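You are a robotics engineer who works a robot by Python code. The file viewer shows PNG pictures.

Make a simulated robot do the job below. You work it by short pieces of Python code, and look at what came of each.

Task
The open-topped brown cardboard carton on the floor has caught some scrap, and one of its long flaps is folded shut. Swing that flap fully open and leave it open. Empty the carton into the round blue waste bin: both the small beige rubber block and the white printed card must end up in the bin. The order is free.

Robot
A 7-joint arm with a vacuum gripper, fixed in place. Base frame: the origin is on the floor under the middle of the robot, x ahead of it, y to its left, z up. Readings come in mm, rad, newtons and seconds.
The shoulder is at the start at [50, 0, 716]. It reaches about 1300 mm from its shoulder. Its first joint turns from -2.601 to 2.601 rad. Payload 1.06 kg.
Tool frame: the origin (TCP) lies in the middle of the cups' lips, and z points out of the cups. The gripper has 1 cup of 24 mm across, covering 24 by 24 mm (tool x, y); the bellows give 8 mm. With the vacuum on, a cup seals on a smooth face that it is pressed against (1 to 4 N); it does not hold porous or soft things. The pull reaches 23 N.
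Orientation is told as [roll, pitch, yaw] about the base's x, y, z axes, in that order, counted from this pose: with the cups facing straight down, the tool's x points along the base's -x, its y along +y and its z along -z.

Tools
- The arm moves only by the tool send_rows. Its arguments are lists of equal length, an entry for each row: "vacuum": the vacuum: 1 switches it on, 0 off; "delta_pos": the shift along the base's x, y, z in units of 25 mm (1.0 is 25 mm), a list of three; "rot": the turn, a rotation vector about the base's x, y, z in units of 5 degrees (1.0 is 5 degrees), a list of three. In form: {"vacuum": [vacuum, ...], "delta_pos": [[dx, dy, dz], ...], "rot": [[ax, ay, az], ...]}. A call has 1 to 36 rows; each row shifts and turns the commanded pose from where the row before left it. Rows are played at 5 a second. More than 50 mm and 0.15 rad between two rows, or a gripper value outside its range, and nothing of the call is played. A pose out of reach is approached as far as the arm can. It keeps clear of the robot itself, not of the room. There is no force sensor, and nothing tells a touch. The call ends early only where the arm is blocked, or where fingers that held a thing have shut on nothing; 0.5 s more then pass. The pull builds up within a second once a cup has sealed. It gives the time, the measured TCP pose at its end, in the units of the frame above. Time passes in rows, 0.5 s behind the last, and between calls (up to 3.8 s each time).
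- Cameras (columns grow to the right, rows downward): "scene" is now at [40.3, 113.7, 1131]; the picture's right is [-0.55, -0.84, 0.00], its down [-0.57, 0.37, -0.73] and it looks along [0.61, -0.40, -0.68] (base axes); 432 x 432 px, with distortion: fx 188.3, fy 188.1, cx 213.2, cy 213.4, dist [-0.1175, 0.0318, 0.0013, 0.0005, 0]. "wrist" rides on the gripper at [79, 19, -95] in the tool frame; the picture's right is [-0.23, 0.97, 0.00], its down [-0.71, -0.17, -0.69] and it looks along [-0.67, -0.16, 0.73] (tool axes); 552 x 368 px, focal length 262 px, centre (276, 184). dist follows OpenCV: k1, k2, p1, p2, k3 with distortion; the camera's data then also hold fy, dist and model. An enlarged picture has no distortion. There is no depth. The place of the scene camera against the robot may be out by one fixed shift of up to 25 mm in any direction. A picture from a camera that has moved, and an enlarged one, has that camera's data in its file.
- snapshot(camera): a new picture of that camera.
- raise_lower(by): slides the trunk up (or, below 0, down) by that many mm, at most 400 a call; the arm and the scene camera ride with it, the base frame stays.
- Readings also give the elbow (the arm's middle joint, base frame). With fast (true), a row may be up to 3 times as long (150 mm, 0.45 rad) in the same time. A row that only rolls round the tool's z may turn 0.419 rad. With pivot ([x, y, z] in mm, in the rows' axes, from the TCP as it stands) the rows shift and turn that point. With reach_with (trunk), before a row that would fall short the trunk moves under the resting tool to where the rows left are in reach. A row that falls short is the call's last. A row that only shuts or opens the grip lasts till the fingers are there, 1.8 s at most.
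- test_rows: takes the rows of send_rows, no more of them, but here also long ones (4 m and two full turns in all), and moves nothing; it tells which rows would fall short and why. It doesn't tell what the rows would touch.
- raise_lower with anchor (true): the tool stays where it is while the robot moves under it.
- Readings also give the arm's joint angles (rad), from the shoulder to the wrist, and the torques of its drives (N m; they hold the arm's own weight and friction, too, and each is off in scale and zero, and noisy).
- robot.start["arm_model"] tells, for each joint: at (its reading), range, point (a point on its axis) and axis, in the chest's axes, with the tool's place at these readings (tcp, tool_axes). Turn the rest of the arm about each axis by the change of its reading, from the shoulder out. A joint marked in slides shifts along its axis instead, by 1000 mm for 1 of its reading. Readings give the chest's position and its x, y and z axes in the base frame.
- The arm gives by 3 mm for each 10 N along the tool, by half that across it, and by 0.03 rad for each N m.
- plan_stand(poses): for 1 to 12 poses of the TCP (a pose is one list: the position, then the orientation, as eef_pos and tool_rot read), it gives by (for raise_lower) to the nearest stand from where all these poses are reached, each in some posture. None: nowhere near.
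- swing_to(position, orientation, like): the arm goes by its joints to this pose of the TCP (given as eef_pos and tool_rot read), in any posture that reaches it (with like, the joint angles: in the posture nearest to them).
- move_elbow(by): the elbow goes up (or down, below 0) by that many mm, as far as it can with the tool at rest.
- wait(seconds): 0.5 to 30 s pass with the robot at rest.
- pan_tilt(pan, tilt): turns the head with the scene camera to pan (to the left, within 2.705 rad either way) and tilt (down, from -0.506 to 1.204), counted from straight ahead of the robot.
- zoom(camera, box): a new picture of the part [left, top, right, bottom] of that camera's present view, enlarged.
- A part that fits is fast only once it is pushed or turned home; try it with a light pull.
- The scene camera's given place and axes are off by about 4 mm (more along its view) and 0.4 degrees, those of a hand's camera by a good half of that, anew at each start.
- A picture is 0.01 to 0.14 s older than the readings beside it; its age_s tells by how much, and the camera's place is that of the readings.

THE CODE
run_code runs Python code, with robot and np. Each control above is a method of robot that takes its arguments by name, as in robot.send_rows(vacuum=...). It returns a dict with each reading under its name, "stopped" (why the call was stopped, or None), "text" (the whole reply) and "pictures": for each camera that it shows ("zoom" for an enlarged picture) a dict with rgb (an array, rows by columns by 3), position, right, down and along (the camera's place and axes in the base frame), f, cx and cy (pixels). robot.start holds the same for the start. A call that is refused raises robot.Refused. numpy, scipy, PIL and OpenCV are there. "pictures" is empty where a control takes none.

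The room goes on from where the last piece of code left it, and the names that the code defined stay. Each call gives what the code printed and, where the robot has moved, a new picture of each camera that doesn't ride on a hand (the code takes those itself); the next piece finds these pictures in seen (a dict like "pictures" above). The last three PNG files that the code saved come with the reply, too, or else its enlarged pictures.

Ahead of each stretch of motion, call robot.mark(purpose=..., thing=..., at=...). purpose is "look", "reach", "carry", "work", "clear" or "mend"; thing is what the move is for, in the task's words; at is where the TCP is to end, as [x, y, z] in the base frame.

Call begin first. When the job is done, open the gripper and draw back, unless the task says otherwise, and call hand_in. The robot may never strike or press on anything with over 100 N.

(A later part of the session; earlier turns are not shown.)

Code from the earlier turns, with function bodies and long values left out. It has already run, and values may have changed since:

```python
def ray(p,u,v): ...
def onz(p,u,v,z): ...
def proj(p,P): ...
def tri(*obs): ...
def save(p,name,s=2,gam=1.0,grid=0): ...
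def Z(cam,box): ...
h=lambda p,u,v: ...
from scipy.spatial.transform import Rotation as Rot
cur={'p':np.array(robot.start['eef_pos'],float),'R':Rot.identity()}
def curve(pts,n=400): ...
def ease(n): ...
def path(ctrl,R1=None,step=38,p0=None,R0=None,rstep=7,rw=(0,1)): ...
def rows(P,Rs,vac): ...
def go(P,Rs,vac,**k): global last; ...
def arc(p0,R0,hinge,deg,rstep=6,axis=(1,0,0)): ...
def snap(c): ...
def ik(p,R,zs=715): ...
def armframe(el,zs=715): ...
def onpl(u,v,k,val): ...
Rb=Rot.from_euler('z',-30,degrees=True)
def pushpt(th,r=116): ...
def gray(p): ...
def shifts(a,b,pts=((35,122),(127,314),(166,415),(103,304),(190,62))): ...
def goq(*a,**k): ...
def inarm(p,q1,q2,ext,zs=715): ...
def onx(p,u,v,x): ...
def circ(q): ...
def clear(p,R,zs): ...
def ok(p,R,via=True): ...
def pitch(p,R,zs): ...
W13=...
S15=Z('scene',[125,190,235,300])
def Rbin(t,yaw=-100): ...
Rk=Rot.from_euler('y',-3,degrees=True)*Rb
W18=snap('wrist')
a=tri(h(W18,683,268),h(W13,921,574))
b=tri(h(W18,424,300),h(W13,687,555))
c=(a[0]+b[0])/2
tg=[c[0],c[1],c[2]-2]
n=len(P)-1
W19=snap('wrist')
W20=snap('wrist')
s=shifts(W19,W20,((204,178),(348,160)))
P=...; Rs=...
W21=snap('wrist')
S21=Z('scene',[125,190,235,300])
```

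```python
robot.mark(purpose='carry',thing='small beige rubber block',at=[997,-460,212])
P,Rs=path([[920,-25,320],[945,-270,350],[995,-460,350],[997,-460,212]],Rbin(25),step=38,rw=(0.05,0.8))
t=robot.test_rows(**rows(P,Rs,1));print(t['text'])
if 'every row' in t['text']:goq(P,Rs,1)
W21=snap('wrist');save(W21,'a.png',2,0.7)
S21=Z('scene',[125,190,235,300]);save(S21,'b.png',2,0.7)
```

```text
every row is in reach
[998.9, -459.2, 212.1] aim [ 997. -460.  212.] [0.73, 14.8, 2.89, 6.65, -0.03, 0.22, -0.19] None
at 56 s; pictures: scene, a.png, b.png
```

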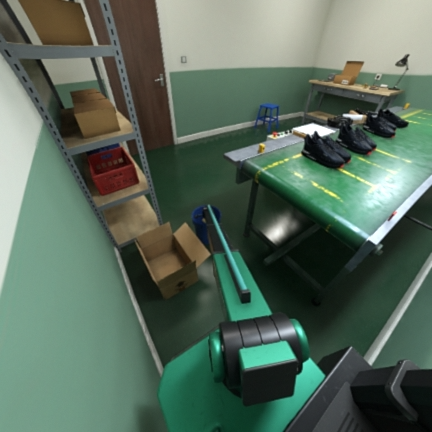

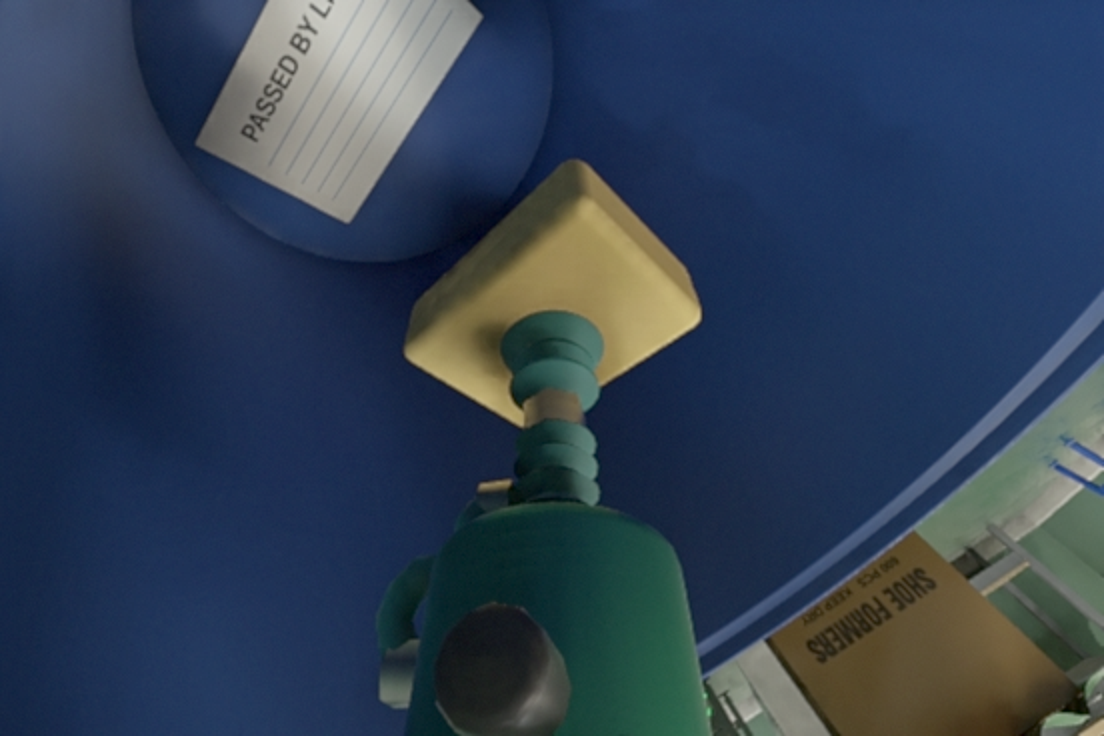

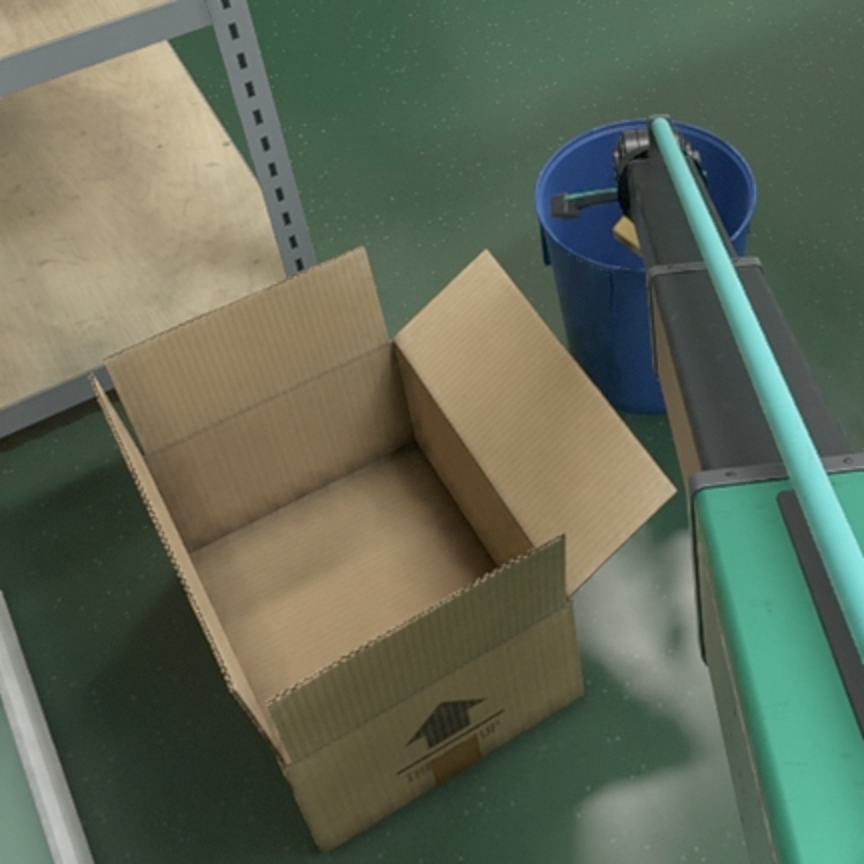

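```python
robot.mark(purpose='clear',thing='small beige rubber block',at=[880,-400,440])
goq(np.array([cur['p']]*4),[cur['R']]*4,0)
W22=snap('wrist');save(W22,'a.png',2,0.6)
P,Rs=path([[975,-450,360],[880,-400,440]],step=42)
goq(P,Rs,0)
S23=Z('scene',[125,190,235,300]);save(S23,'b.png',2,0.7)
print(shifts(S15,S23,((243,126),(336,245),(162,422),(181,125),(270,95))).astype(float).round(1))
print('carton corners',onz(*h(S23,583,693),0).round(),onz(*h(S23,323,852),0).round())
```

```text
[998.9, -459.2, 212.1] aim [ 997. -460.  212.] [0.93, 28.72, -15.05, -12.3, -0.14, 0.25, -0.21] None
[880.7, -400.9, 440.8] aim [ 880. -400.  440.] [1.17, 25.32, -10.72, -9.63, -0.11, 0.18, -0.2] None
[[-0.1  0.3]
 [-0.1  0. ]
 [ 0.2 -0.3]
 [-0.1 -0. ]
 [-0.1 -0. ]]
carton corners [ 669. -167.    0.] [666. 106.   0.]
at 59 s; pictures: scene, a.png, b.png
```

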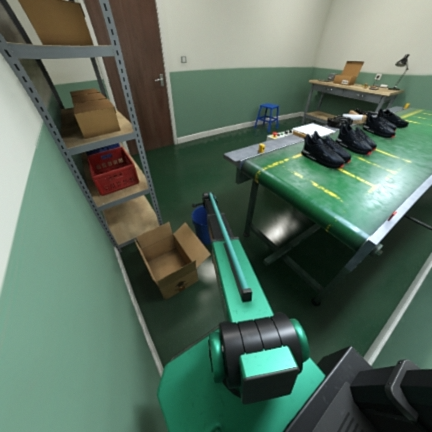

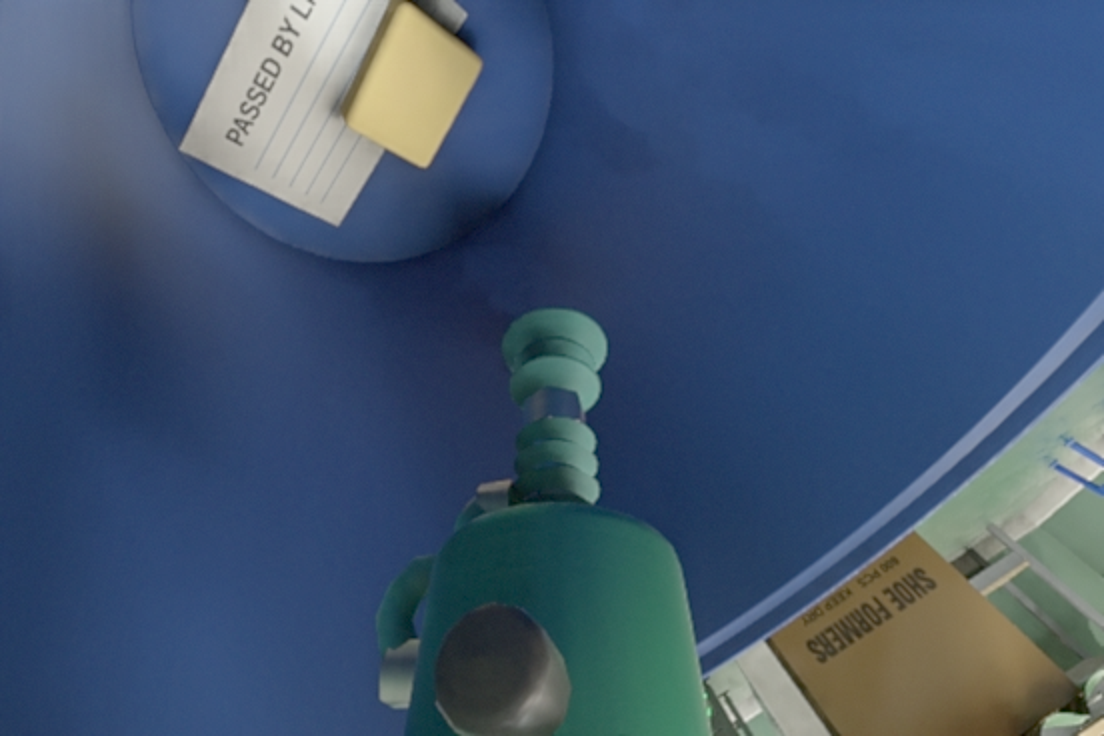

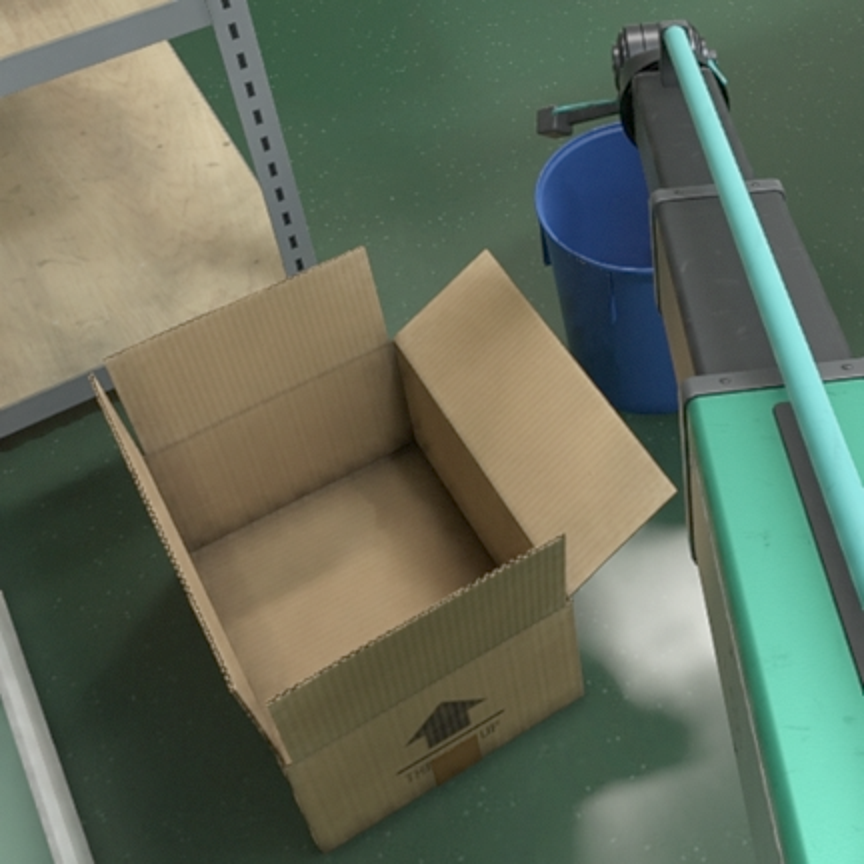

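Request:
hand_in()

```text
Handed in.
```

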